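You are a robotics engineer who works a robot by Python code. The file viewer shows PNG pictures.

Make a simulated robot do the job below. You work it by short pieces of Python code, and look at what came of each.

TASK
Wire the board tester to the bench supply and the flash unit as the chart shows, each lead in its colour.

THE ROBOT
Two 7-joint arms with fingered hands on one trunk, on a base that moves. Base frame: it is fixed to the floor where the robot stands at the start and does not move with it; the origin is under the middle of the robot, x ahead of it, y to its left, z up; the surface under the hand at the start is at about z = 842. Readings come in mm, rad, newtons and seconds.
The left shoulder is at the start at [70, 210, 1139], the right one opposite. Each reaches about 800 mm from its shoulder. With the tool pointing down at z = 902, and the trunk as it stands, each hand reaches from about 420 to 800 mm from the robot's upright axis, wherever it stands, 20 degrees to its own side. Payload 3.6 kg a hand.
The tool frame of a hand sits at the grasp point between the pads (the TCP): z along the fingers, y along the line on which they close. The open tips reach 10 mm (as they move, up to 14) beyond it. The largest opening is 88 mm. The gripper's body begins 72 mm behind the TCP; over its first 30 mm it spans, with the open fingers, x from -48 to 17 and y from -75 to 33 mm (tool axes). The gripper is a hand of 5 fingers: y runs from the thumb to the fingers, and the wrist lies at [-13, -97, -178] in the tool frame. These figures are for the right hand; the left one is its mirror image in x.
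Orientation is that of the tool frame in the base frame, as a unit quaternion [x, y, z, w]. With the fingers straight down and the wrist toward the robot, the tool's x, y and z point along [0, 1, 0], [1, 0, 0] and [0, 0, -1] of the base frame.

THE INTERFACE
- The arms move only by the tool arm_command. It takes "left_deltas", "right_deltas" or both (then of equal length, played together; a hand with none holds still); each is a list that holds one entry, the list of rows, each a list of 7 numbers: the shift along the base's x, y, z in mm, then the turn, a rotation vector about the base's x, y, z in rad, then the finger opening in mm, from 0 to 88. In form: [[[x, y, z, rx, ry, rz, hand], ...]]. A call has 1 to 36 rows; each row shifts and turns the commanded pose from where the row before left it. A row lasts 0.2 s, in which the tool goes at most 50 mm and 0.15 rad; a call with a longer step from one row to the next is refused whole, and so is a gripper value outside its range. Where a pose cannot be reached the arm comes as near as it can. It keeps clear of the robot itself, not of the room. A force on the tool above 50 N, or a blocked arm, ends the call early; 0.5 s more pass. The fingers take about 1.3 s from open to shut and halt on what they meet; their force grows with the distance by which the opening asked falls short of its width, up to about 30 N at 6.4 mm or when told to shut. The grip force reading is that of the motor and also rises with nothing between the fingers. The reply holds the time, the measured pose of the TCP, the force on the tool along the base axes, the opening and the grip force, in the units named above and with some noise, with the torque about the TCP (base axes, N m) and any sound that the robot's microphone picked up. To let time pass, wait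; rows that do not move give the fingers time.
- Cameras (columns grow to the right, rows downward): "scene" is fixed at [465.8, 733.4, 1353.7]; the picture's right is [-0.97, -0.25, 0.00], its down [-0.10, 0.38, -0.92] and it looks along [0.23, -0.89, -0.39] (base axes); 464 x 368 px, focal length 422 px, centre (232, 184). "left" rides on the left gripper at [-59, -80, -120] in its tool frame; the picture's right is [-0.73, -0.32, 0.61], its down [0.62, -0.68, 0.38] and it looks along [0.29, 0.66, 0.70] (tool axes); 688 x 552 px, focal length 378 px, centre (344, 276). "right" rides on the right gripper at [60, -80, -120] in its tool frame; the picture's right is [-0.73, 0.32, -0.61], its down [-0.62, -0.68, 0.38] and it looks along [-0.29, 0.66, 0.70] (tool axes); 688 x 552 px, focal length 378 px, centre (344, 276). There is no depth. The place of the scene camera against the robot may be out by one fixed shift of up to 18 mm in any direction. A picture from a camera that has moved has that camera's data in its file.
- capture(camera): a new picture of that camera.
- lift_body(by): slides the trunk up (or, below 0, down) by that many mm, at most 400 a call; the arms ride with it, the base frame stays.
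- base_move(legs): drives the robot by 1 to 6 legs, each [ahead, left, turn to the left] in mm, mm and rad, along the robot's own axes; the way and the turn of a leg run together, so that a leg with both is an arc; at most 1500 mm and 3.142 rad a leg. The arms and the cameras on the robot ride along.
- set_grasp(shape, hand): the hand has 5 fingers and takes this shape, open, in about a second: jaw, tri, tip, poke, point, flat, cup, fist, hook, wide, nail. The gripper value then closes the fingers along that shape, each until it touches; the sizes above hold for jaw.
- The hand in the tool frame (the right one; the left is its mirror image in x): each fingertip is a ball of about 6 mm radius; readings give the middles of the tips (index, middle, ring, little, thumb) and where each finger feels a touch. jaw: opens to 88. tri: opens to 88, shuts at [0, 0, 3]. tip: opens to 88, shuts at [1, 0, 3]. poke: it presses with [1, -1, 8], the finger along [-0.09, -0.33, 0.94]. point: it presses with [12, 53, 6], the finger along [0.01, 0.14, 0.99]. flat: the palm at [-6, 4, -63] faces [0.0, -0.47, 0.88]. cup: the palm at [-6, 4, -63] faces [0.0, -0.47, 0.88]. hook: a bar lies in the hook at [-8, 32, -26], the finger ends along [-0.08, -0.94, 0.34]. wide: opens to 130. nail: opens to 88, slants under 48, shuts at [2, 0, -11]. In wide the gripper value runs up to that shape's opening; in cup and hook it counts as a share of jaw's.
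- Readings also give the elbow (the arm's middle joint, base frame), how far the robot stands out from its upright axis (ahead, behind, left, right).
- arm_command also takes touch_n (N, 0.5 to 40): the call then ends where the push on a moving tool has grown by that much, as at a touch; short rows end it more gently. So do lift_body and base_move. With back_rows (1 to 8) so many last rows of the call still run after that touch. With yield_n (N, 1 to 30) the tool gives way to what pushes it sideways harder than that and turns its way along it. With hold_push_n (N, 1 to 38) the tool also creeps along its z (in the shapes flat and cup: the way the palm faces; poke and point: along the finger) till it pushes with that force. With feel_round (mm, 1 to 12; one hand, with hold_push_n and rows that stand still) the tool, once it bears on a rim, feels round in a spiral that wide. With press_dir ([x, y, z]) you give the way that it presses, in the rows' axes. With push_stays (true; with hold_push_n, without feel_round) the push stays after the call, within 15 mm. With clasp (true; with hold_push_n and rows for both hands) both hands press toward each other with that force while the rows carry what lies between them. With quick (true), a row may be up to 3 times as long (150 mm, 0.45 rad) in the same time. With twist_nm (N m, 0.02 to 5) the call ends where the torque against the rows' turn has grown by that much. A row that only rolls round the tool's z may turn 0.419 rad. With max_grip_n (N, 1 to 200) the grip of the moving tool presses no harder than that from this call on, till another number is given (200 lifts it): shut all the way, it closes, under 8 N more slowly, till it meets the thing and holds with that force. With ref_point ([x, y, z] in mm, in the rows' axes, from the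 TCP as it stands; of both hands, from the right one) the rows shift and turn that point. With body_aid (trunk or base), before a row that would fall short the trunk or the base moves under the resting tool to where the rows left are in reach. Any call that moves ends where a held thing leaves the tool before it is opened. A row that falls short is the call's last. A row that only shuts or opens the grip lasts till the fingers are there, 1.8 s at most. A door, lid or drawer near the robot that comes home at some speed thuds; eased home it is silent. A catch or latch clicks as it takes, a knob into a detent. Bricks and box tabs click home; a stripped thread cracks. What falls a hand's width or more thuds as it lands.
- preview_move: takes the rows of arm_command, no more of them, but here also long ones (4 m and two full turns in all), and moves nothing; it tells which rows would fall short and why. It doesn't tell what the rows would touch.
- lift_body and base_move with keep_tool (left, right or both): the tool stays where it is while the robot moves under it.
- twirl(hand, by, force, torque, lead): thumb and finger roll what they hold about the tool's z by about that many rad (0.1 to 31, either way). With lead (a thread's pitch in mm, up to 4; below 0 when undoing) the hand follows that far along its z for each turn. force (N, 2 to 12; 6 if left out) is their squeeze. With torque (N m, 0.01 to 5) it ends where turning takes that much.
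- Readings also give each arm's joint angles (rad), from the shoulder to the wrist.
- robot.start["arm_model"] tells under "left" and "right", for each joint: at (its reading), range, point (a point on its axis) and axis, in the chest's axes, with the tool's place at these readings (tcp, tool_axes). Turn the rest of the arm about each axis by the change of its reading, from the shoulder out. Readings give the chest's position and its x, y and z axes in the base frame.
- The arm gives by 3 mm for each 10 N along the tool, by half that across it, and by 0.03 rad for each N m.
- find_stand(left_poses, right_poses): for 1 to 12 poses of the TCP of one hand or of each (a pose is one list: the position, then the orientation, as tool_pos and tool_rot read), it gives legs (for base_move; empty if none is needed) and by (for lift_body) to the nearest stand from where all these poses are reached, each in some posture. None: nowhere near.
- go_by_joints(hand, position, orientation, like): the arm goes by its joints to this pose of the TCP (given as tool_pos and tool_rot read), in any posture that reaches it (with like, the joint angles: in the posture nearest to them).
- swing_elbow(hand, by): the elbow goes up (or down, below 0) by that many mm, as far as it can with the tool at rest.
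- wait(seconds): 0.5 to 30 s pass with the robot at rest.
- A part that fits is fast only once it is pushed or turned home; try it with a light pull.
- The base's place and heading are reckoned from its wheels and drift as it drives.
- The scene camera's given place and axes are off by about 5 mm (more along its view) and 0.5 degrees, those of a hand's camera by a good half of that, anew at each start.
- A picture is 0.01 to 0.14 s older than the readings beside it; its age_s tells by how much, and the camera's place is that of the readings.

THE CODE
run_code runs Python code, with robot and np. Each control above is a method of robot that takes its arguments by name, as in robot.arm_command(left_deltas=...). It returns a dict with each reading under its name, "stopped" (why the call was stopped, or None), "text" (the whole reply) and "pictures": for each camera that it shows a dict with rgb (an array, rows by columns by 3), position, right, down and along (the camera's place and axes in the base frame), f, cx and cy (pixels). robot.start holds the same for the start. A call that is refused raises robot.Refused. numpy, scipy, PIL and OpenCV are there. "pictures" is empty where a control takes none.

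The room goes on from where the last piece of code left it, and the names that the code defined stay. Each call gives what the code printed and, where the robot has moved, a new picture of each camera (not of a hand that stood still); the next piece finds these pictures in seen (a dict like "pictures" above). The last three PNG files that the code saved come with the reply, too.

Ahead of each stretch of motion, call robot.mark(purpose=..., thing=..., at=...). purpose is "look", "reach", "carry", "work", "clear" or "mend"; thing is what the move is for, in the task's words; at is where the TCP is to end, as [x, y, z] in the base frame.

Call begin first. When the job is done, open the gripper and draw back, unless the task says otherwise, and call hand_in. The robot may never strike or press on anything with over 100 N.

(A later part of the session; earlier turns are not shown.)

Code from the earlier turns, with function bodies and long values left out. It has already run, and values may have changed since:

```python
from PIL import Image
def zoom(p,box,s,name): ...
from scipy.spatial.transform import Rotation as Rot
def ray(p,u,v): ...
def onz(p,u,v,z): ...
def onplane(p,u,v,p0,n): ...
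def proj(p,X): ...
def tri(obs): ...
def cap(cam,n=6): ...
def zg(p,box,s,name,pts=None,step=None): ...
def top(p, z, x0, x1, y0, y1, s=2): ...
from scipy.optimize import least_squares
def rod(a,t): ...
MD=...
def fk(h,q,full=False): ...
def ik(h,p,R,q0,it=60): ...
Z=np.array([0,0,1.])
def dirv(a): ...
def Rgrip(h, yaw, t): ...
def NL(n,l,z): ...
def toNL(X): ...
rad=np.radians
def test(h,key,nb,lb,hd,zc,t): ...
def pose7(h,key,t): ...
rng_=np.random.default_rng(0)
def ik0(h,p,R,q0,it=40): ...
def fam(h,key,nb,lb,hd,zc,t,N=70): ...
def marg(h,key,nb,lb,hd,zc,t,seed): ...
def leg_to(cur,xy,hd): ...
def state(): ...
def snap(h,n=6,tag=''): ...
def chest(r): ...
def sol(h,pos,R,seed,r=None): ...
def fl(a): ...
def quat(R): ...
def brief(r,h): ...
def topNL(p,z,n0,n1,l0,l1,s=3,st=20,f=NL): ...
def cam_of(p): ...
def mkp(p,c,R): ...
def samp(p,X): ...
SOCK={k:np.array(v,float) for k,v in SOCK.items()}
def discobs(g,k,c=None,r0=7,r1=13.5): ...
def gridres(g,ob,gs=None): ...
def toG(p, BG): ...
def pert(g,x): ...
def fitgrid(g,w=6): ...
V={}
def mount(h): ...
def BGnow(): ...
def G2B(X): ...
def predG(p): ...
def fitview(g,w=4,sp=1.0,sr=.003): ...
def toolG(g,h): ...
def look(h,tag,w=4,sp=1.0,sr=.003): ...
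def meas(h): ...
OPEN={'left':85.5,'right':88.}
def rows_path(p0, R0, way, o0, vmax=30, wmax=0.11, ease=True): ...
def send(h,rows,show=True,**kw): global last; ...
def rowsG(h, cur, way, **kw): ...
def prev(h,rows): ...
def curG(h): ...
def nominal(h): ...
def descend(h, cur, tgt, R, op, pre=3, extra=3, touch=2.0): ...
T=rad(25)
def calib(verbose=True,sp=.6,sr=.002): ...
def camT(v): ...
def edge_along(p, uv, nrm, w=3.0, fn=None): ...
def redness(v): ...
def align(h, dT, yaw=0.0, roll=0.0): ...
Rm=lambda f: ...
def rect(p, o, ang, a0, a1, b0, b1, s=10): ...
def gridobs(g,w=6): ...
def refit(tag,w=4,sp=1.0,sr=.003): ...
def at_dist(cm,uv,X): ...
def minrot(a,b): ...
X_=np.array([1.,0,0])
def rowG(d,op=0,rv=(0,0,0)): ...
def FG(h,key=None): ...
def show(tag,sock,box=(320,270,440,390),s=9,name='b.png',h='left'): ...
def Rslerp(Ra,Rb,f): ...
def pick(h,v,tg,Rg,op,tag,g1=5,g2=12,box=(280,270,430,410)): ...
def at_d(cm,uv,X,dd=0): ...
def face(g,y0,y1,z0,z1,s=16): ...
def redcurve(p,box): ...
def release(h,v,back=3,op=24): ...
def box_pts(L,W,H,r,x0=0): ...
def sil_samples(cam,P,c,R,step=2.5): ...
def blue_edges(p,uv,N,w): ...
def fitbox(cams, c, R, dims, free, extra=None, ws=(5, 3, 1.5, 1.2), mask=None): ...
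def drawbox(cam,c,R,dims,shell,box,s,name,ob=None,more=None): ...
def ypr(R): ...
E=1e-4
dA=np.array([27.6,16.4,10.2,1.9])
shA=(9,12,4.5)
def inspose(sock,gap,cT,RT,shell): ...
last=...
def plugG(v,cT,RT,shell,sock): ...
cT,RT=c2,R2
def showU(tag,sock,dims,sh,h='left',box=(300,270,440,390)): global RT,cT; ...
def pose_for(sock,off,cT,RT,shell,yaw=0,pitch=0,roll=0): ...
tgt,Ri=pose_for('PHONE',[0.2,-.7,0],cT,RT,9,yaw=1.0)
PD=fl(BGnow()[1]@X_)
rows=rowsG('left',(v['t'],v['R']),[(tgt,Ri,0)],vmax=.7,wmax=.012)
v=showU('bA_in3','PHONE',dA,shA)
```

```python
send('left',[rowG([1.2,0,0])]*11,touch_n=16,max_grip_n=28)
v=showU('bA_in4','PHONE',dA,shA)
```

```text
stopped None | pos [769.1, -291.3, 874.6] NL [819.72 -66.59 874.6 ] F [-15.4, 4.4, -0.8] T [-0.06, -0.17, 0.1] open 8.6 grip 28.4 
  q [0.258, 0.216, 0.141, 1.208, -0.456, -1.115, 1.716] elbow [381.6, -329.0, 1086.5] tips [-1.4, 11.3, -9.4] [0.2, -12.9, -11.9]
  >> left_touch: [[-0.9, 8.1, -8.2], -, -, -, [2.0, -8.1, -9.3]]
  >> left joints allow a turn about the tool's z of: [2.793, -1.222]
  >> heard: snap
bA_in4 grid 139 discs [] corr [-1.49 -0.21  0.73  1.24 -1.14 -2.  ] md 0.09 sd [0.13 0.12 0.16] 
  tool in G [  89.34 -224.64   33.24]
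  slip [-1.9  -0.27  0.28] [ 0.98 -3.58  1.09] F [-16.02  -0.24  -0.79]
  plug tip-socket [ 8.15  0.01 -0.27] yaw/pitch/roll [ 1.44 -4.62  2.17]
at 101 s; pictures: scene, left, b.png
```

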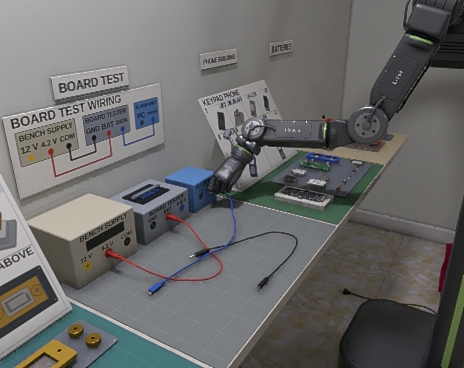

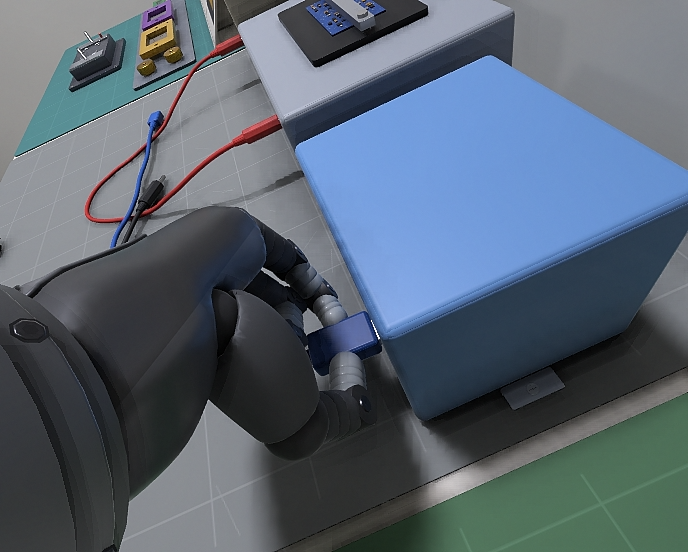

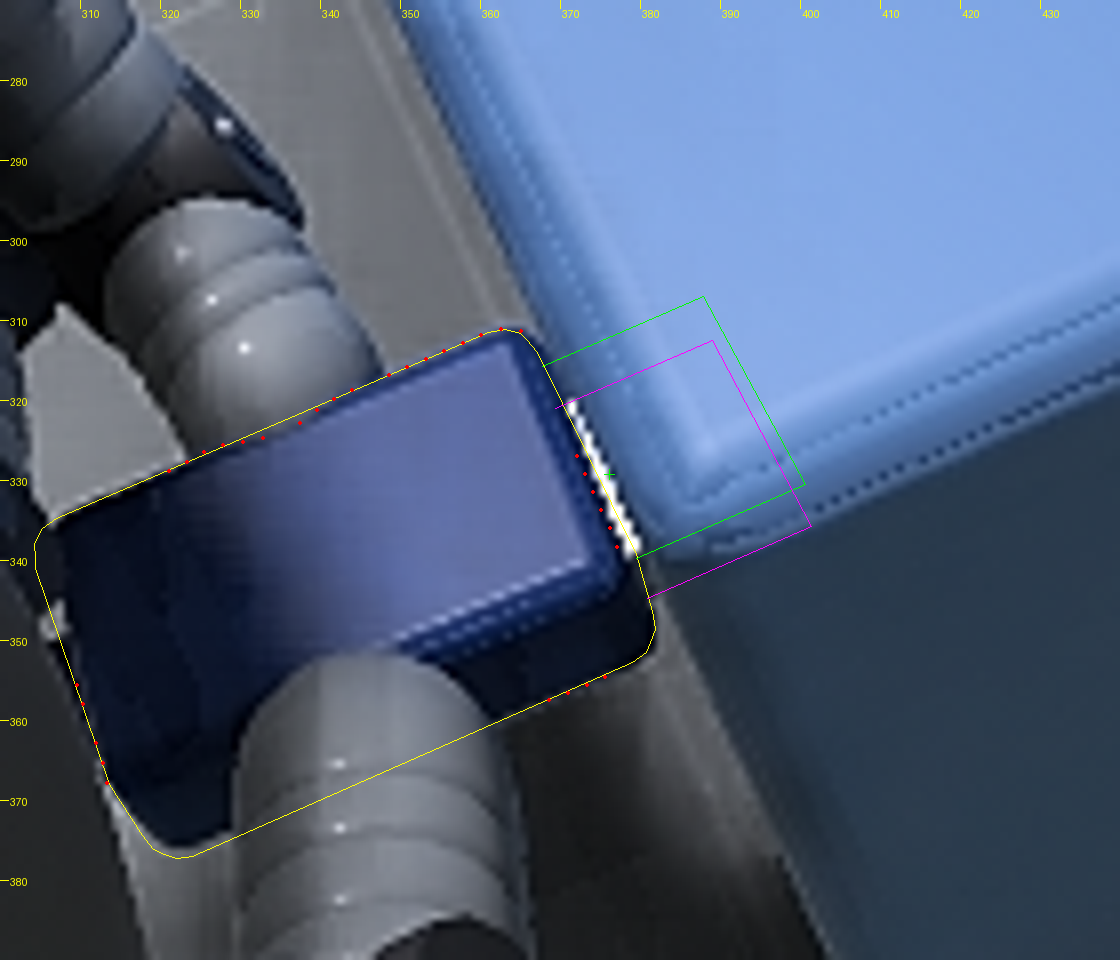

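```python
v4=v
send('left',[rowG([.9,0,0])]*3+[rowG([0,0,0])],touch_n=7)
v=look('left','bA_in5');v['skip']=True
zg(v4['p'],(345,295,405,365),10,'a.png');zg(v['p'],(345,295,405,365),10,'b.png')
Image.fromarray(np.concatenate([np.array(Image.open('a.png')),np.array(Image.open('b.png'))],1)).save('a.png')
print(v['gp']['position'],v4['gp']['position'])
```

```text
stopped None | pos [772.1, -291.7, 875.4] NL [822.71 -66.14 875.4 ] F [-17.3, 6.1, 0.3] T [-0.02, -0.14, 0.08] open 8.7 grip 27.8 
  q [0.267, 0.215, 0.14, 1.196, -0.461, -1.114, 1.719] elbow [386.4, -330.7, 1090.5] tips [-1.4, 11.3, -9.4] [0.6, -13.1, -12.6]
  >> left_touch: [[0.0, 8.2, -7.6], -, -, -, [2.7, -8.9, -8.9]]
  >> left joints allow a turn about the tool's z of: [2.793, -1.222]
bA_in5 grid 142 discs [] corr [-0.47  0.43  0.72  1.15 -3.43  0.17] md 0.08 sd [0.13 0.11 0.15] 
  tool in G [  91.34 -224.95   33.51]
[ 103.08 -304.3   175.92] [ 101.   -303.89  175.74]
at 102 s; pictures: scene, b.png, a.png
```

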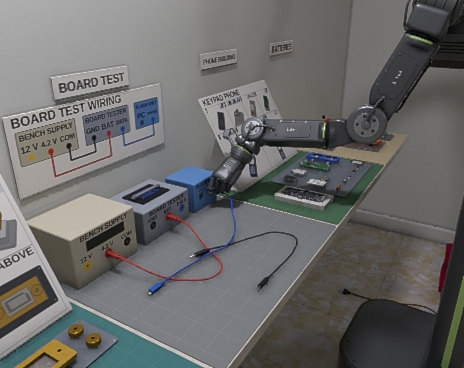

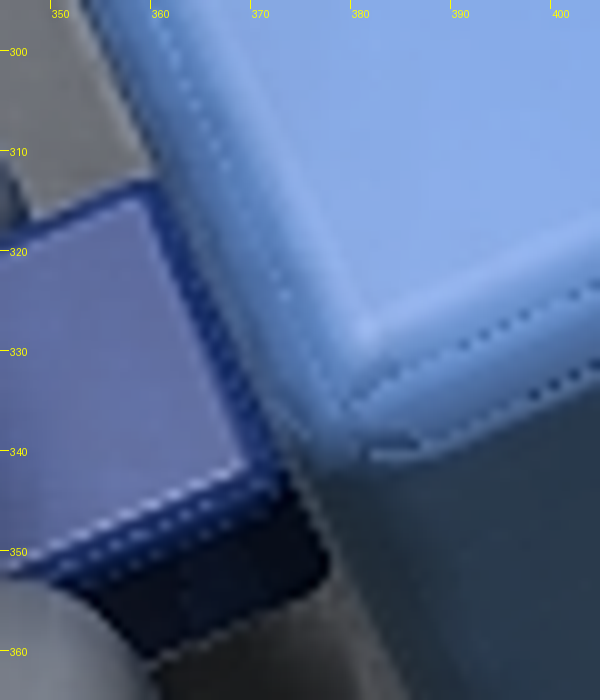

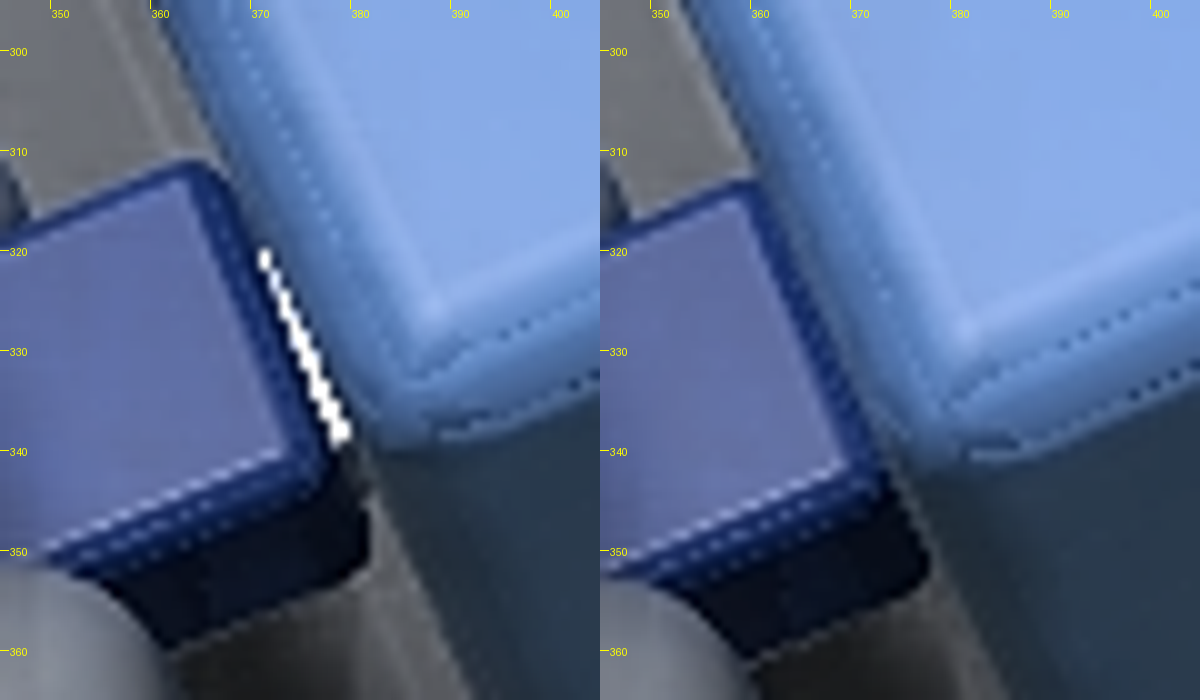

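```python
robot.mark(purpose='clear',thing='wide blue plug in PHONE',at=fl(G2B([-110,-200,270])))
send('left',[rowG([-3,0,0],0),rowG([-3,0,0],0),rowG([0,0,0],22),rowG([0,0,0],30),rowG([0,0,0],30)],show=False)
t0_,R0_=curG('left')
Rm_=rod(Z,rad(-25))@R0_
send('left',rowsG('left',(t0_,R0_),[(t0_+[-12,0,26],R0_,30),(t0_+[-90,20,85],Rm_,30)],vmax=26))
v=look('left','after_bA')
zg(v['p'],(0,0,688,552),2,'a.png')
sc=cap('scene');gS=mkp(sc,*cam_of(V['S']['g']))
topNL(gS,4,-260,110,-250,260,s=2,st=50,f=None).save('b.png')
# mirrored test of the right hand's poses, for a stance at l=590
cur=(v['t'],v['R'])
def mir(n,l,z,yaw,lb=590): 
    R=Rgrip('left',rad(-yaw),T);return (np.array([n-737,(lb-l)-645,z]),R,30)
for nm,way in {'small->DATA':[mir(692,336,60,85),mir(692,336,-3,85),mir(740,200,100,40),mir(828,72,33,0)],'k1->GND':[mir(722,171,-3,68),mir(828,182,33,0)],'k2->COM':[mir(539,201,-3,90),mir(700,240,60,45),mir(828,268,33,0)]}.items():
    rows=[];c_=cur
    for w in way:
        rows+=rowsG('left',c_,[w],vmax=45,wmax=.14,ease=False);c_=w[:2]
    print(nm,len(rows));prev('left',rows[:36])
```

```text
stopped None | pos [691.4, -247.2, 959.5] NL [732.83 -45.77 959.5 ] F [-0.3, -0.2, 0.3] T [0.01, 0.01, -0.02] open 29.2 grip 0.0 
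  q [-0.188, 0.428, 0.3, 1.854, 0.082, -1.164, 1.208] elbow [282.9, -225.6, 1095.1] tips [-2.0, 20.4, -9.7] [-0.8, -21.4, -10.9]
  >> left joints allow a turn about the tool's z of: [6.283, -2.618]
after_bA grid 78 discs ['COM', 'GND', 'DATA', 'PC'] corr [-0.55  0.27 -0.46  1.73 -2.99 -0.63] md 0.08 sd [0.16 0.06 0.11] 
  tool in G [   2.43 -206.16  117.72]
small->DATA 21
preview: every row is in reach
left fingertips at the last pose, as now bent (base frame): [[803.0, -176.0, 886.0], [777.0, -193.0, 909.0], [761.0, -191.0, 910.0], [750.0, -189.0, 910.0], [790.0, -216.0, 886.0]]
k1->GND 15
preview: every row is in reach
left fingertips at the last pose, as now bent (base frame): [[772.0, -281.0, 886.0], [745.0, -298.0, 909.0], [729.0, -297.0, 909.0], [718.0, -294.0, 910.0], [758.0, -321.0, 886.0]]
k2->COM 21
preview: every row is in reach
left fingertips at the last pose, as now bent (base frame): [[747.0, -364.0, 886.0], [720.0, -381.0, 909.0], [705.0, -379.0, 909.0], [694.0, -377.0, 910.0], [734.0, -404.0, 886.0]]
at 107 s; pictures: scene, right, left, a.png, b.png
```

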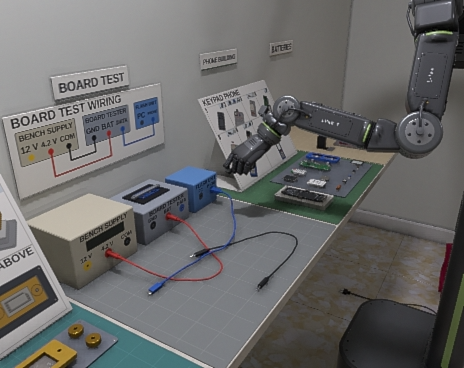

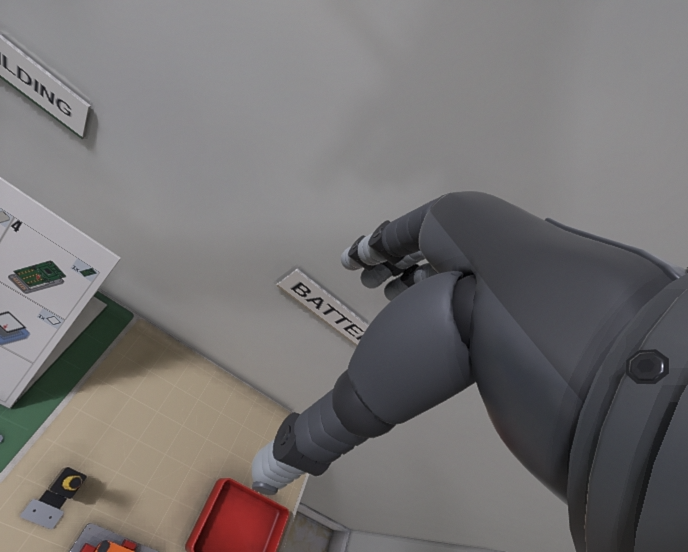

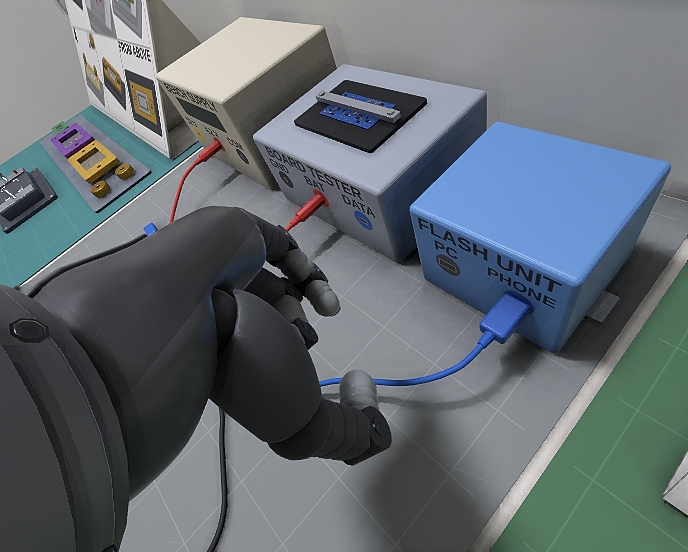

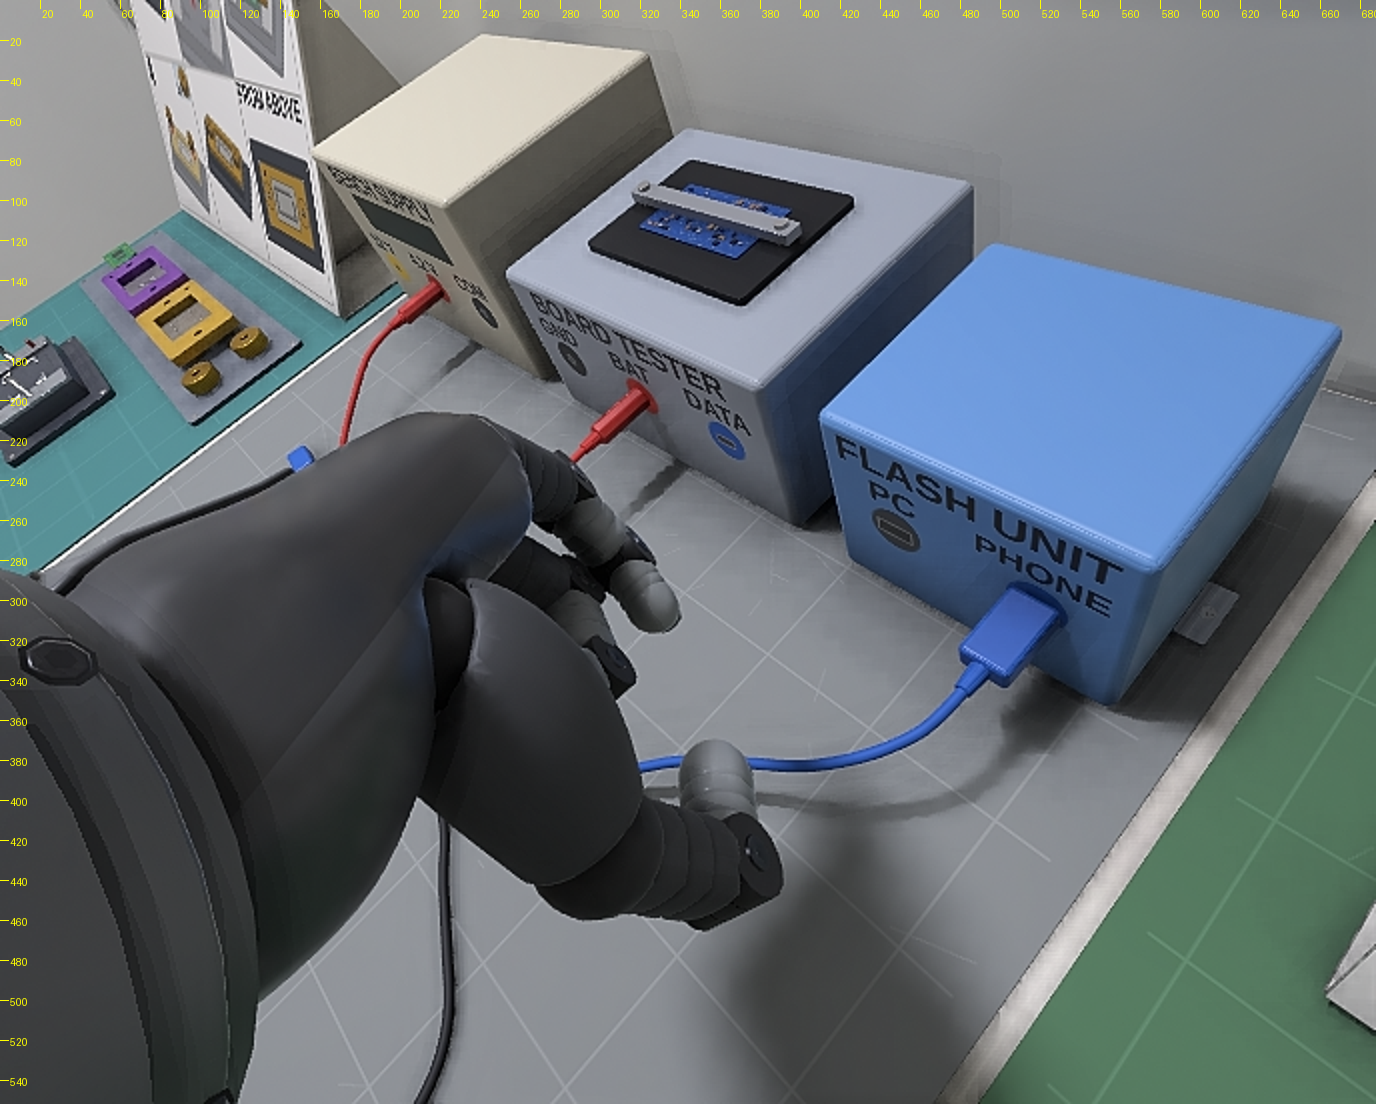

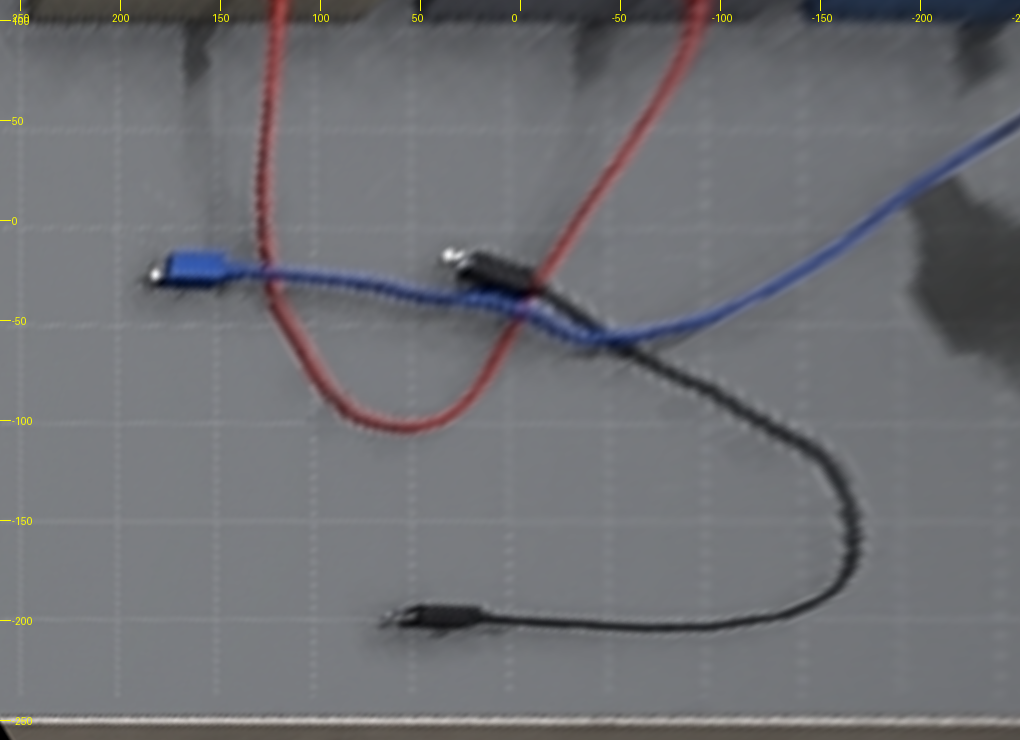

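```python
def G2NL(X): return toNL(G2B(X))
gL=V['L0']['g']
for uv in [(455,402),(440,410),(422,430),(418,460),(415,510)]: print('cord',G2NL(onz(gL,*uv,-841)).round())
print('robot',toNL(np.r_[last['robot x, y, heading'][:2],0]))
zg(sc,(320,270,464,368),8,'a.png')
for z in (200,260,320):
    print(z,[G2NL(onz(gS,*uv,z-841)).round()[:2] for uv in [(340,346),(352,322),(368,299),(400,303),(435,314)]])
a=V['bA_base']['gp'];b=V['bA_near']['gp']
print('bin lid',G2NL(tri([(a,170/2,347/2),(b,36,204)])[0]),'bin foot',G2NL(onz(a,250/2,490/2,-841)),'stool foot',G2NL(onz(a,175/2,455/2,-841)))
for lb in (520,555):
  for nm,way in {'small':[mir(712,330,60,88,lb),mir(712,330,-3,88,lb)],'k2->COM':[mir(539,201,-3,90,lb),mir(700,240,60,45,lb),mir(828,268,33,0,lb)]}.items():
    rows=[];c_=cur
    for w in way:
        rows+=rowsG('left',c_,[w],vmax=45,wmax=.14,ease=False);c_=w[:2]
    print(lb,nm,robot.preview_move(left_deltas=[rows[:36]])['text'].split('\n')[0])
```

```text
cord [622. 785.   0.]
cord [610. 843.   0.]
cord [564. 922.   0.]
cord [478. 958.   0.]
cord [ 342. 1002.   -0.]
robot [ 272.86 -481.62    0.  ]
200 [array([ 501., -402.]), array([ 499., -552.]), array([ 479., -730.]), array([ 356., -771.]), array([ 220., -770.])]
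260 [array([ 487., -337.]), array([ 485., -480.]), array([ 467., -648.]), array([ 350., -687.]), array([ 221., -686.])]
320 [array([ 473., -273.]), array([ 471., -407.]), array([ 454., -566.]), array([ 343., -603.]), array([ 221., -603.])]
bin lid [-615.34 1601.96  316.94] bin foot [-573.83 1412.78   -1.18] stool foot [-891.76 1641.2    -1.61]
520 small every row is in reach
520 k2->COM every row is in reach
555 small every row is in reach
555 k2->COM every row is in reach
at 107 s; pictures: scene, a.png
```

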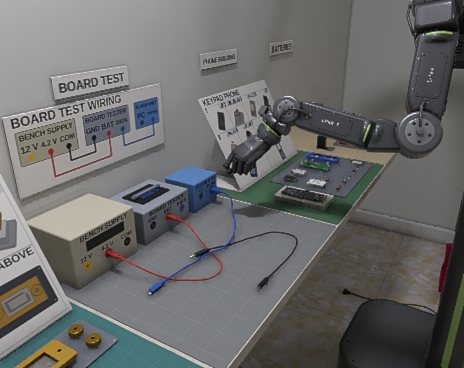

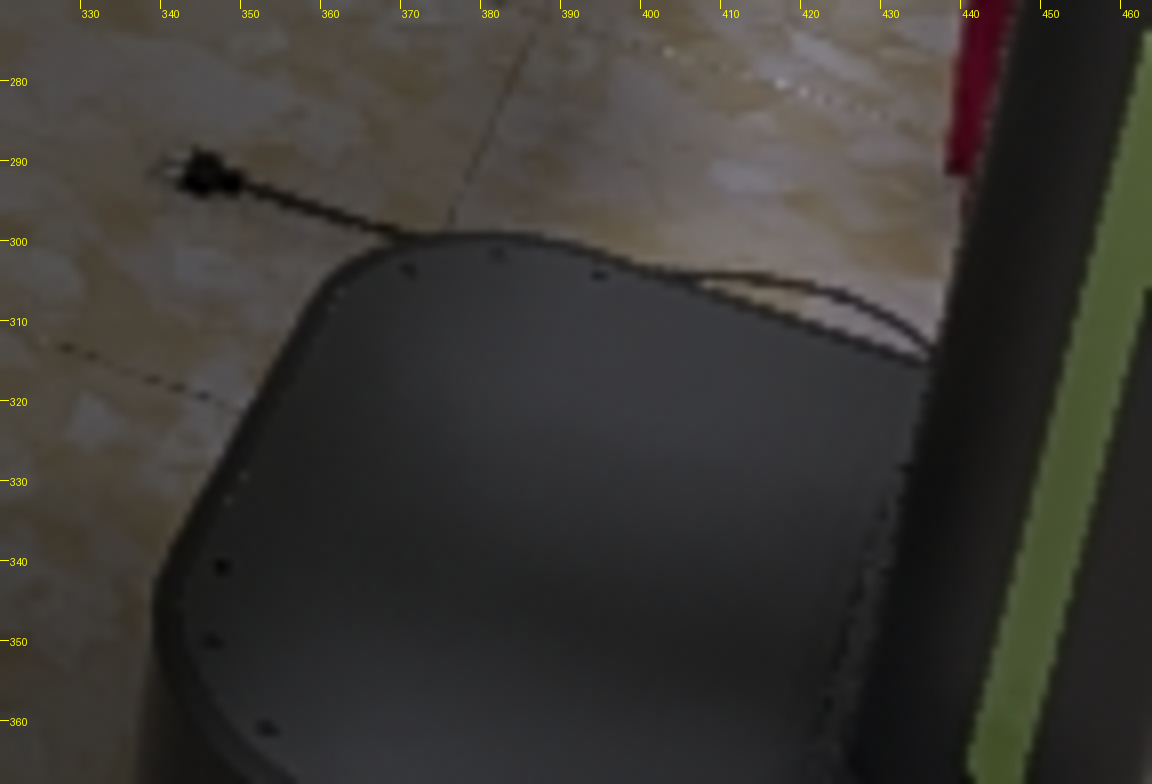

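```python
robot.mark(purpose='clear',thing='left hand, away from the leads',at=fl(G2B([-90,-206,230])))
rows=rowsG('left',(v['t'],v['R']),[([-90,-206,230],v['R'],30)],vmax=35)
r=prev('left',rows)
if r['text'].startswith('every row'):
    send('left',rows)
    robot.mark(purpose='reach',thing='blue lead, small plug',at=fl(G2B([-24,165,5])))
    hd=last['robot x, y, heading'][2];d=rod(Z,-hd)@(BGnow()[1]@np.array([0,1040,0]))
    last=robot.base_move(legs=[[float(d[0]),float(d[1]),0.0]]);brief(last,'right');print(last['robot x, y, heading'],toNL(np.r_[last['robot x, y, heading'][:2],0]))
    ST=3
    if last['stopped'] is None:
        last=robot.set_grasp(shape='nail',hand='right');OPEN['right']=88;brief(last,'right')
    vr=look('right','st3_R',w=12,sp=15,sr=.02)
    zg(vr['p'],(0,0,688,552),2,'a.png',pts=np.r_[vr['ob'][:,3:],[proj(vr['gp'],SOCK[k]) for k in SOCK]])
```

```text
preview: every row is in reach
left fingertips at the last pose, as now bent (base frame): [[616.0, -203.0, 1082.0], [586.0, -208.0, 1107.0], [573.0, -199.0, 1108.0], [564.0, -193.0, 1109.0], [588.0, -233.0, 1083.0]]
stopped None | pos [605.6, -219.8, 1072.2] NL [ 642.8   -43.24 1072.2 ] F [0.3, 0.7, 0.5] T [0.01, -0.01, 0.01] open 29.2 grip 0.0 
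  q [-0.552, 0.592, 0.588, 2.34, 0.351, -1.412, 1.318] elbow [217.7, -150.2, 1148.0] tips [-2.0, 20.4, -9.7] [-0.8, -21.4, -10.9]
  >> left joints allow a turn about the tool's z of: [1.047, 0.0]
stopped None | pos [875.7, 84.4, 1442.8] NL [ 817.95  323.93 1442.8 ] F [0.5, -1.0, -0.6] T [0.03, 0.02, -0.02] open 87.7 grip 0.0 
  q [-0.387, 2.48, 0.742, 1.691, 1.977, -1.086, 0.75] elbow [496.5, 27.7, 1596.0] tips [5.1, 49.6, 2.8] [0.1, -49.7, 0.3]
[436.1, 449.3, -0.318] [294.4  552.61   0.  ]
stopped None | pos [874.4, 84.8, 1443.7] NL [ 816.59  323.96 1443.7 ] F [-0.4, 0.6, -0.3] T [-0.01, -0.02, -0.02] open 88.1 grip 0.0 
  q [-0.387, 2.48, 0.742, 1.691, 1.977, -1.086, 0.75] elbow [496.5, 27.7, 1596.0] tips [0.0, 48.4, 1.6] [0.1, -49.7, 0.3]
st3_R grid 39 discs [] corr [  0.     5.62  -1.18  -0.41 -13.35  -7.4 ] md 0.08 sd [15.    1.74  0.83] 
  tool in G [ 82.64 169.22 602.26]
at 115 s; pictures: scene, right, left, a.png
```

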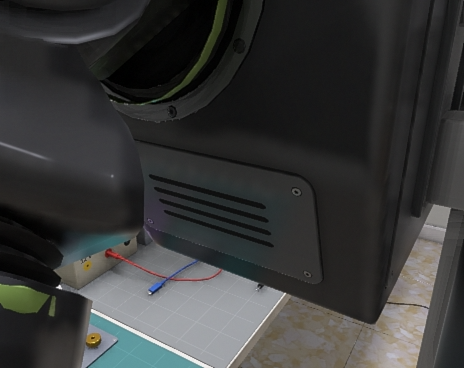

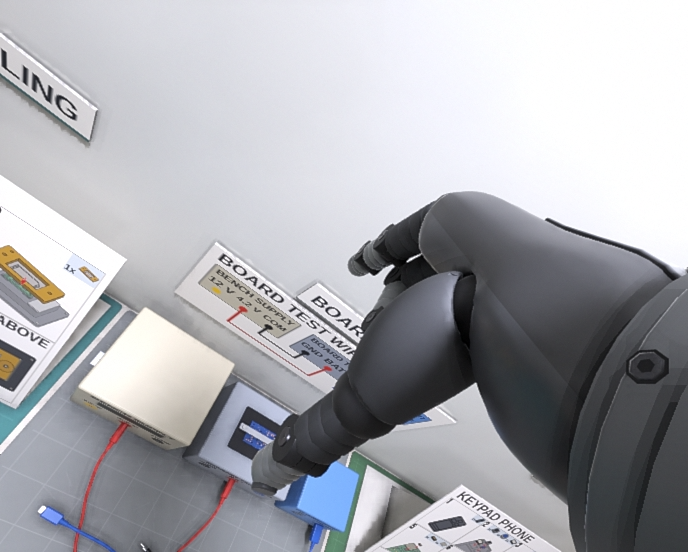

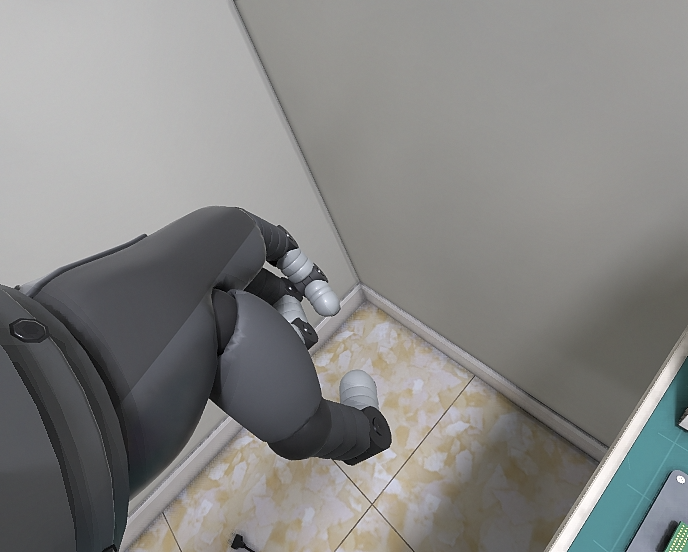

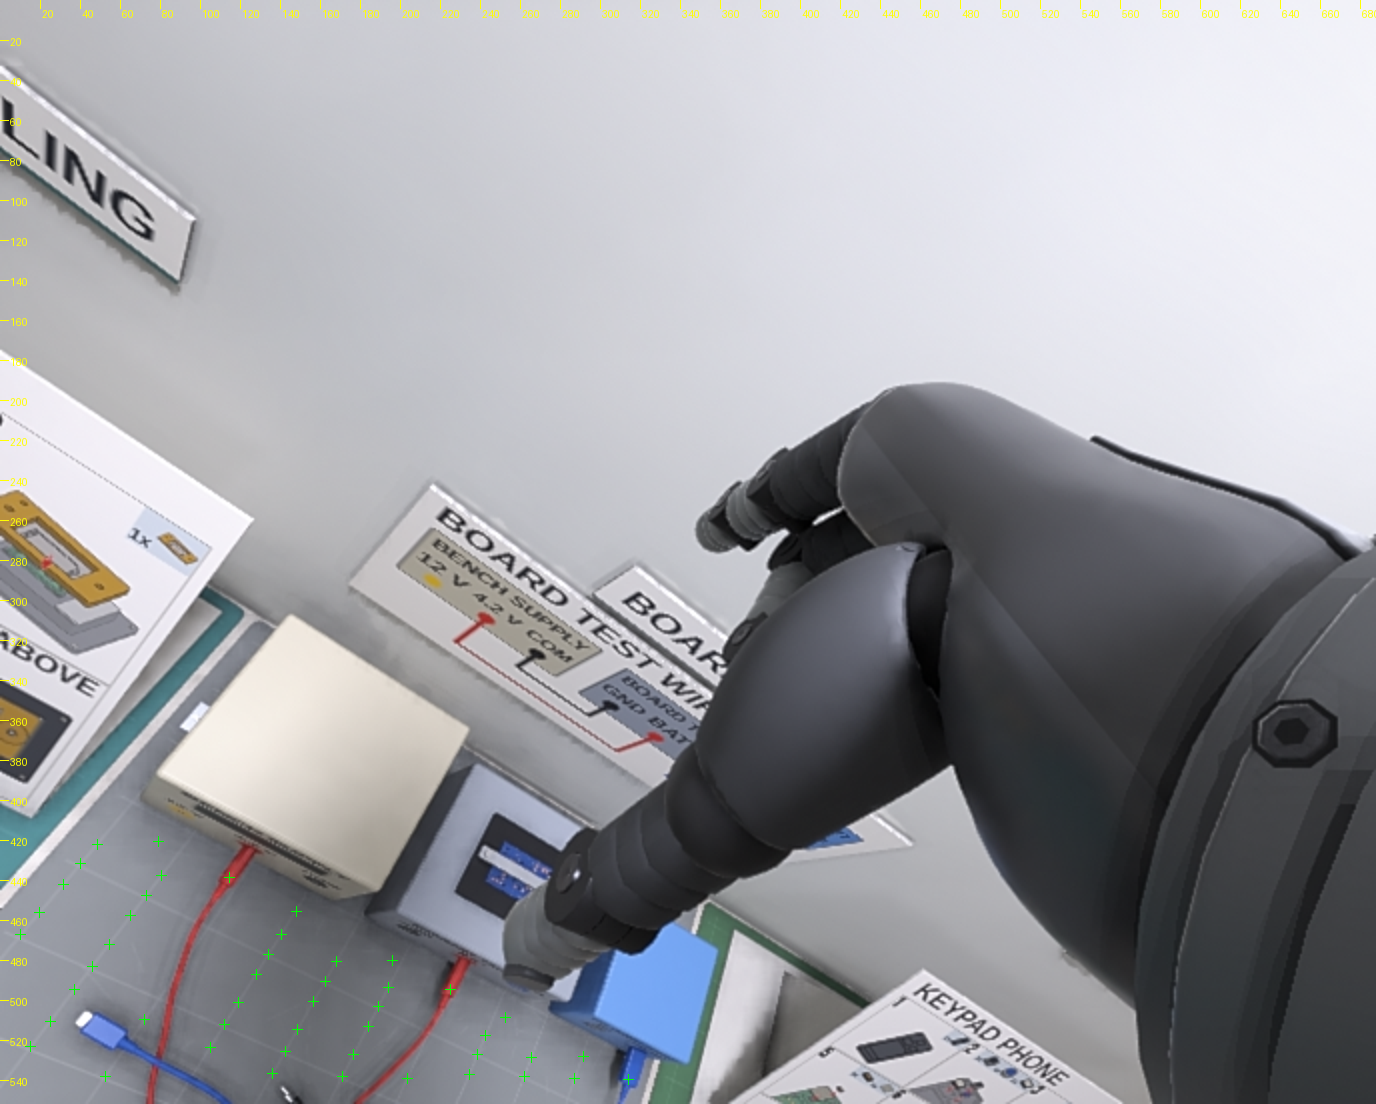

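```python
g0=predG(vr['p']);kn={'4.2V':(124,424.5),'BAT':(232.5,479.5),'PHONE':(318,524.5)}
f=least_squares(lambda x:np.r_[np.ravel([proj(pert(g0,x),SOCK[k])-uv for k,uv in kn.items()]),x[:3]/[30,30,1],x[3:]/[.002,.002,.02]],np.zeros(6));print(f.x)
w=fitview(pert(g0,f.x),6,5,.01);vr.update(w);print(len(w['ob']),w['x'],w['md'],np.sqrt(np.diag(w['cov'])))
calib(1);vr=refit('st3_R',4,2,.005)
topNL(vr['gp'],6,-70,30,100,210,s=8,st=10,f=None).save('a.png')
# small plug: size from the earlier views
cS0,RS0,dS,sd,ob=fitbox([V['L0']['g'],V['R0']['g'],V['r1_pre'] and V['r1_down']['gp']][:2],np.array([-3.,207,4]),rod(Z,rad(3)),[26,12,7,1.8],[5,5,2,.02,.02,.1,3,2,2,.3],extra=lambda c,R,d:[(c[2]-d[2]/2)/.1])
print(cS0,ypr(RS0),dS,sd)
cS0,RS0,dS,sd,ob=fitbox([V['L0']['g'],V['R0']['g'],V['bA_near']['gp'],V['bA_low']['gp'],V['bA_grip']['gp']],cS0,RS0,dS,[5,5,2,.02,.02,.1,3,2,2,.3],extra=lambda c,R,d:[(c[2]-d[2]/2)/.1])
print(cS0,ypr(RS0),dS,sd)
drawbox(V['bA_grip']['gp'],cS0,RS0,dS,(6.5,8.4,2.6),(285,190,375,240),12,'b.png',ob[4])
```

```text
[-12.41   4.95   0.02  -0.     0.    -0.01]
93 [-0.48  3.03 -1.67 -0.    0.    0.  ] 0.0579562350654888 [3.94 1.16 0.59 0.   0.01 0.  ]
scale 1.0009+-0.0014 z0 841.7+-0.5 B [[754.85 -52.06 -16.76]
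 [750.11 -52.31 -16.89]
 [749.48 -48.92 -16.79]
 [761.79 -60.22 -16.29]]
left [-0.47 -1.48 -7.52  2.48 -0.37 -6.  ] [0.31 0.34 0.59 0.91 1.3  1.52] [-1.15 -1.34  0.23  2.12  0.13 -0.17  1.28  0.65 -0.94 -0.29]
right [ 2.51 -0.16 -1.02 -2.97 -0.65 -1.42] [1.21 1.03 1.03 2.08 1.79 2.12] []
   r2_lift [ 0.27  1.16 -0.41 -2.25  1.2  -0.31]
   r2_pre [ 0.94  0.26 -0.19 -1.25  2.57  1.77]
   bA_near [-1.11 -0.04 -0.03 -1.44 -0.02 -0.27]
   bA_base [-0.17  0.08  0.64 -0.86  1.23 -0.44]
   after_bA [ 0.22 -0.05  0.39 -1.54  2.92  0.17]
   st3_R [-0.51 -1.19  1.08  2.94 -0.9   0.15]
st3_R grid 93 discs [] corr [-0.02  0.52 -1.51 -2.26  0.16 -0.14] md 0.06 sd [1.6  0.89 0.52] 
  tool in G [ 67.9  171.24 601.07]
[ -5.54 208.46   4.5 ] [ 4.2  -1.76 -0.38] [25.52 11.63  8.88  2.06] [0.28 0.27 0.2  0.02 0.02 0.02 0.53 0.32 0.39 0.28]
[ -6.04 207.97   4.46] [ 4.87 -1.02 -0.75] [25.44 12.67  8.91  1.94] [0.06 0.14 0.11 0.02 0.01 0.01 0.12 0.23 0.22 0.15]
at 115 s; pictures: a.png, b.png
```

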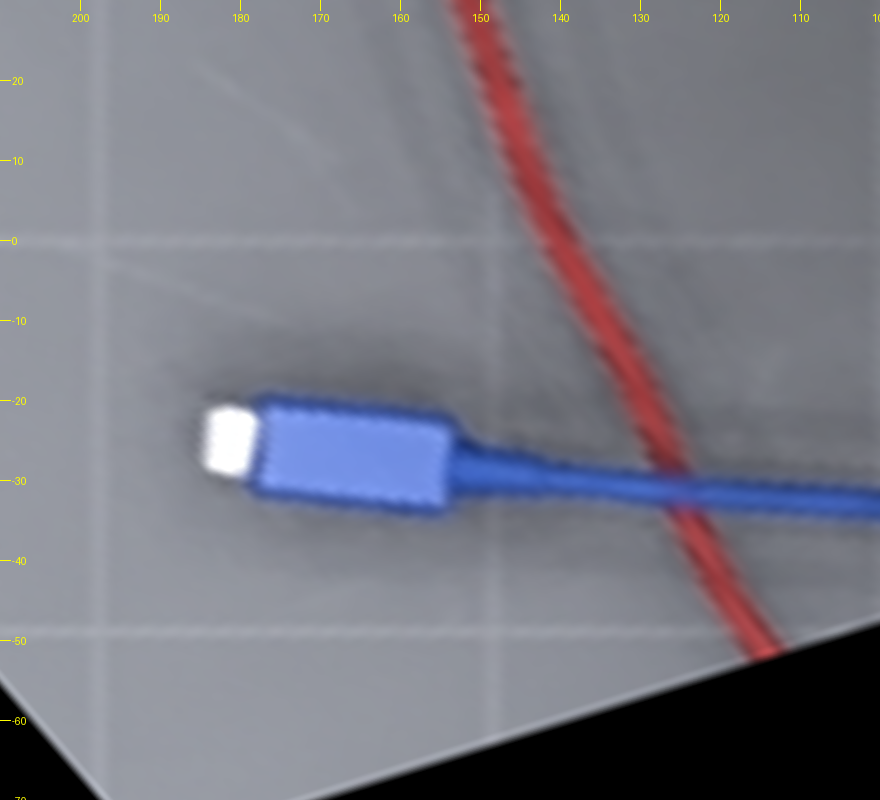

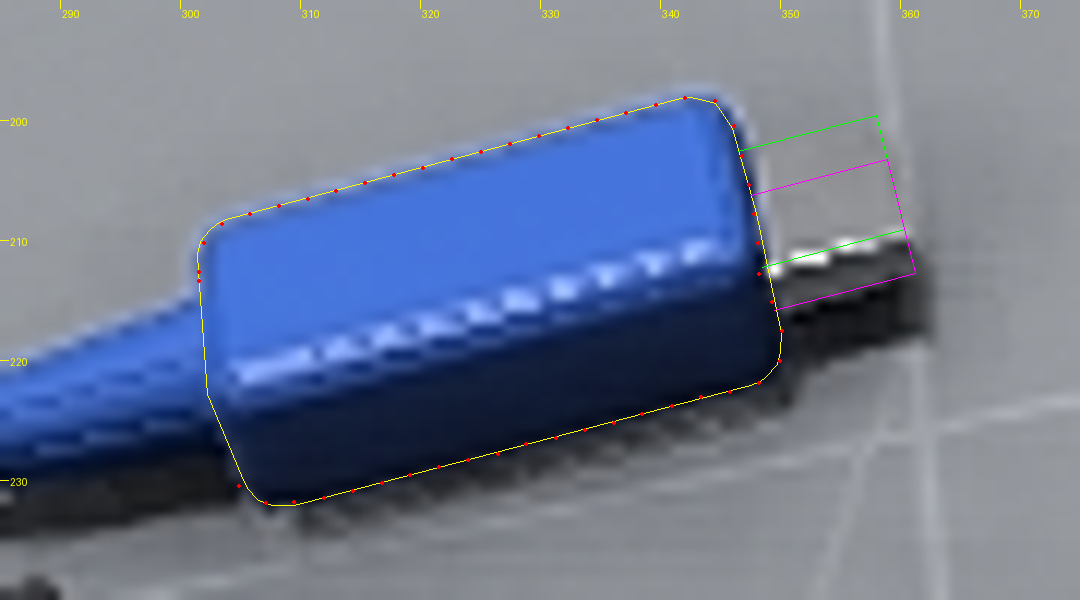

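```python
dS=np.array([25.5,12.4,8.9,1.9]);shS=(6.5,8.4,2.6)
cS,RS,_,sd,ob=fitbox([vr['gp'],V['bA_in4']['gp'],V['bA_in5']['gp'],gS],np.array([-25.,178,5]),Rot.from_euler('ZYX',[rad(84),rad(10),0]).as_matrix(),dS,[4,4,3,.2,.2,.1,E,E,E,E]);print(cS,ypr(RS),sd)
drawbox(V['bA_in5']['gp'],cS,RS,dS,shS,(120,90,200,170),10,'b.png',ob[2])
o,Rb=BGnow()
yaw=rad(84);Rg=Rgrip('right',yaw,T);pin=cS-RS[:,0]*14
tgN=pin+Z*75-dirv(yaw)*35
posB,RB=G2B(tgN),Rb@Rg
c,Rc=chest(last);sols=[]
for i in range(60):
    q,e=ik0('right',Rc.T@(posB-c),Rc.T@RB,rng_.uniform(MD['right']['rg'][:,0]*.8,MD['right']['rg'][:,1]*.8))
    if e<2e-3: sols.append(np.r_[q,fk('right',q,True)[2][3]])
print(np.array(sorted(sols,key=lambda r:(r[5]>0,r[9]))))
```

```text
[-25.73 178.01   4.8 ] [84.42 -4.65 -2.61] [0.2  0.16 0.14 0.03 0.01 0.01 0.   0.   0.   0.  ]
[[  -0.09   -0.07    0.46    1.84    0.59   -1.26   -0.3    66.48 -202.94 -307.84]
 [  -0.14    0.05    0.36    1.84    0.64   -1.19   -0.19   52.31 -235.46 -306.58]
 [   0.02   -0.25    0.65    1.84    0.48   -1.38   -0.5    98.31 -152.77 -300.85]
 [   0.07   -0.3     0.72    1.84    0.44   -1.41   -0.56  110.28 -138.47 -296.25]
 [  -0.2     0.24    0.21    1.84    0.72   -1.05   -0.     37.96 -289.58 -296.24]
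 [  -0.22    0.41    0.08    1.84    0.76   -0.93    0.15   34.49 -334.87 -279.93]
 [  -0.22    0.57   -0.06    1.84    0.78   -0.81    0.32   38.88 -375.93 -258.39]
 [  -0.22    0.59   -0.07    1.84    0.78   -0.8     0.34   39.76 -380.19 -255.71]
 [  -0.22    0.6    -0.08    1.84    0.78   -0.8     0.34   40.04 -381.1  -255.14]
 [  -0.19    0.77   -0.24    1.84    0.76   -0.67    0.54   53.84 -419.04 -226.52]
 [  -0.18    0.78   -0.25    1.84    0.76   -0.66    0.54   54.64 -420.58 -225.14]
 [  -0.15    0.86   -0.35    1.84    0.73   -0.6     0.66   64.46 -436.57 -209.49]
 [   0.09    1.08   -0.76    1.84    0.54   -0.44    1.1   103.89 -472.13 -158.93]
 [   0.14    1.1    -0.82    1.84    0.51   -0.42    1.16  109.15 -474.85 -153.05]
 [   0.19    1.12   -0.9     1.84    0.46   -0.41    1.24  115.01 -477.45 -146.69]
 [   0.31    1.16   -1.05    1.84    0.38   -0.38    1.38  125.91 -481.3  -135.29]
 [   0.54    1.19   -1.34    1.84    0.19   -0.35    1.65  145.53 -485.28 -116.02]
 [   0.72    1.2    -1.56    1.84    0.06   -0.34    1.85  158.64 -486.1  -103.89]
 [   0.79    1.2    -1.65    1.84   -0.     -0.34    1.93  164.35 -486.03  -98.79]
 [   0.81    1.2    -1.68    1.84   -0.02   -0.34    1.96  166.26 -485.93  -97.16]
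 [   1.48   -0.18    2.57    1.84   -0.55   -1.31   -2.05  368.86 -171.86  -50.3 ]
 [   1.43    1.04   -2.49    1.84   -0.55   -0.44    2.78  232.46 -466.86  -46.04]
 [  -0.16    0.1     0.32    1.84   -2.48    1.15    3.     47.81 -249.31 -304.9 ]
 [  -0.22    0.39    0.09    1.84   -2.39    0.95   -3.     34.65 -330.51 -281.84]
 [  -0.23    0.49    0.01    1.84   -2.37    0.87   -2.91   35.96 -356.31 -269.59]
 [  -0.21    0.67   -0.15    1.84   -2.37    0.74   -2.72   45.32 -398.77 -242.96]
 [   0.13    1.1    -0.81    1.84   -2.62    0.43   -2.    107.85 -474.17 -154.55]
 [   0.14    1.1    -0.83    1.84   -2.64    0.42   -1.97  109.63 -475.   -152.66]
 [   0.19    1.12   -0.89    1.84   -2.68    0.41   -1.91  114.51 -477.31 -147.11]
 [   0.3     1.15   -1.04    1.84   -2.76    0.38   -1.77  125.39 -481.16 -135.78]
 [   0.4     1.17   -1.17    1.84   -2.84    0.37   -1.65  134.22 -483.37 -127.03]
 [   0.43    1.18   -1.2     1.84   -2.86    0.36   -1.61  136.61 -483.86 -124.68]
 [   1.48   -0.18    2.57    1.84    2.6     1.31    1.09  368.86 -172.05  -50.45]]
at 115 s; pictures: b.png
```

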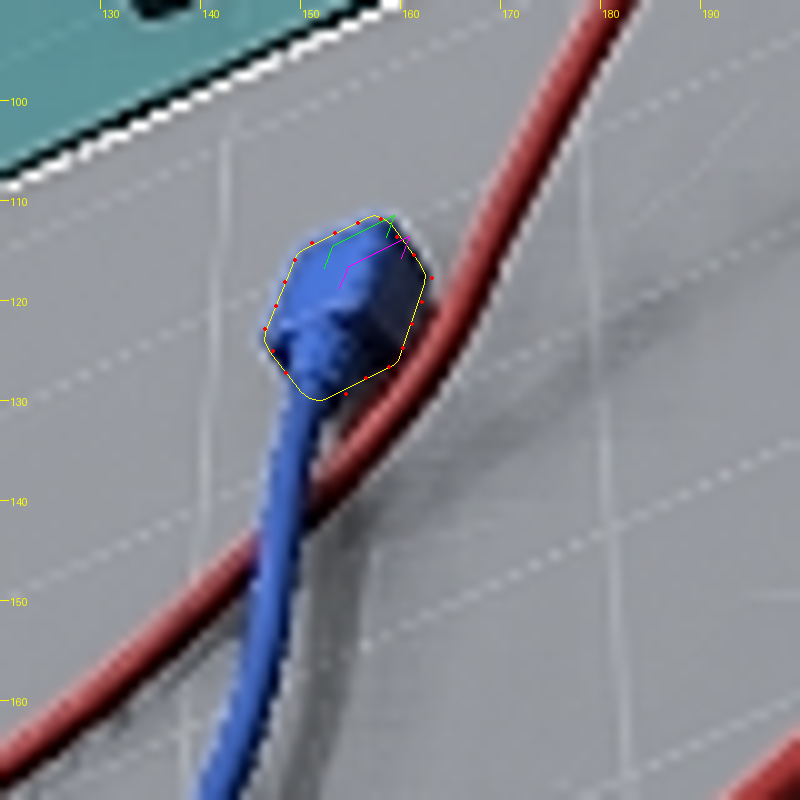

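```python
qT,e=ik0('right',Rc.T@(posB-c),Rc.T@RB,[-0.22,0.45,0.05,1.84,0.77,-0.9,0.2]);print(qT,e)
q0=np.array(last['right_joint angles'])
for s in np.linspace(0,1,11):
    x,Rx,P,_=fk('right',q0+(qT-q0)*s,True); print(Rb.T@(c+Rc@x-o),Rb.T@(c+Rc@P[3]-o),Rb.T@(c+Rc@P[5]-o))
```

```text
[-0.22  0.45  0.04  1.84  0.76 -0.9   0.19] 0.00011690066744584724
[ 65.62 170.2  603.43] [-280.74    9.32  754.4 ] [-31.83 160.83 781.12]
[ 70.71  87.63 584.09] [-299.76  -38.69  717.33] [-34.69  78.67 757.2 ]
[ 65.88  14.96 546.38] [-320.54  -77.12  671.17] [-43.87   6.57 716.79]
[ 53.65 -42.53 492.94] [-341.86 -104.28  617.84] [-57.51 -51.5  662.4 ]
[ 36.82 -80.8  427.73] [-362.59 -118.98  559.6 ] [-73.65 -92.4  597.49]
[ 18.16 -97.26 355.67] [-381.66 -120.53  498.98] [ -90.38 -114.09  526.24]
[  0.2  -90.92 282.24] [-398.18 -108.86  438.68] [-106.   -115.69  453.3 ]
[-14.95 -62.38 213.03] [-411.46  -84.44  381.38] [-119.14  -97.6   383.49]
[-25.7  -13.73 153.4 ] [-421.03  -48.32  329.69] [-128.81  -61.41  321.47]
[-31.08  51.64 108.09] [-426.67   -2.05  285.98] [-134.52   -9.87  271.4 ]
[-30.78 129.28  80.93] [-428.41   52.36  252.3 ] [-136.21   53.33  236.72]
at 115 s; pictures: none, as the robot has not moved
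```

```python
robot.mark(purpose='reach',thing='blue lead, small plug',at=fl(G2B(pin)))
last=robot.go_by_joints(hand='right',position=fl(posB),orientation=quat(RB),like=fl(qT));brief(last,'right')
v=look('right','bs_high',w=6,sp=3,sr=.006)
zg(v['p'],(0,0,688,552),2,'a.png',pts=np.r_[v['ob'][:,3:],[proj(v['gp'],SOCK[k]) for k in SOCK]])
```

```text
stopped None | pos [769.6, 73.0, 922.9] NL [719.17 283.56 922.9 ] F [0.3, -0.5, 0.3] T [0.0, 0.01, -0.03] open 88.1 grip 0.0 
  q [-0.227, 0.475, 0.028, 1.843, 0.77, -0.894, 0.216] elbow [363.7, 105.1, 1095.2] tips [0.0, 48.4, 1.6] [0.1, -49.7, 0.3]
bs_high grid 59 discs ['12V', '4.2V'] corr [-0.36 -1.5  -1.02  1.67  0.61  0.65] md 0.20 sd [0.24 0.37 0.21] 
  tool in G [-30.51 128.4   80.14]
at 119 s; pictures: scene, right, a.png
```

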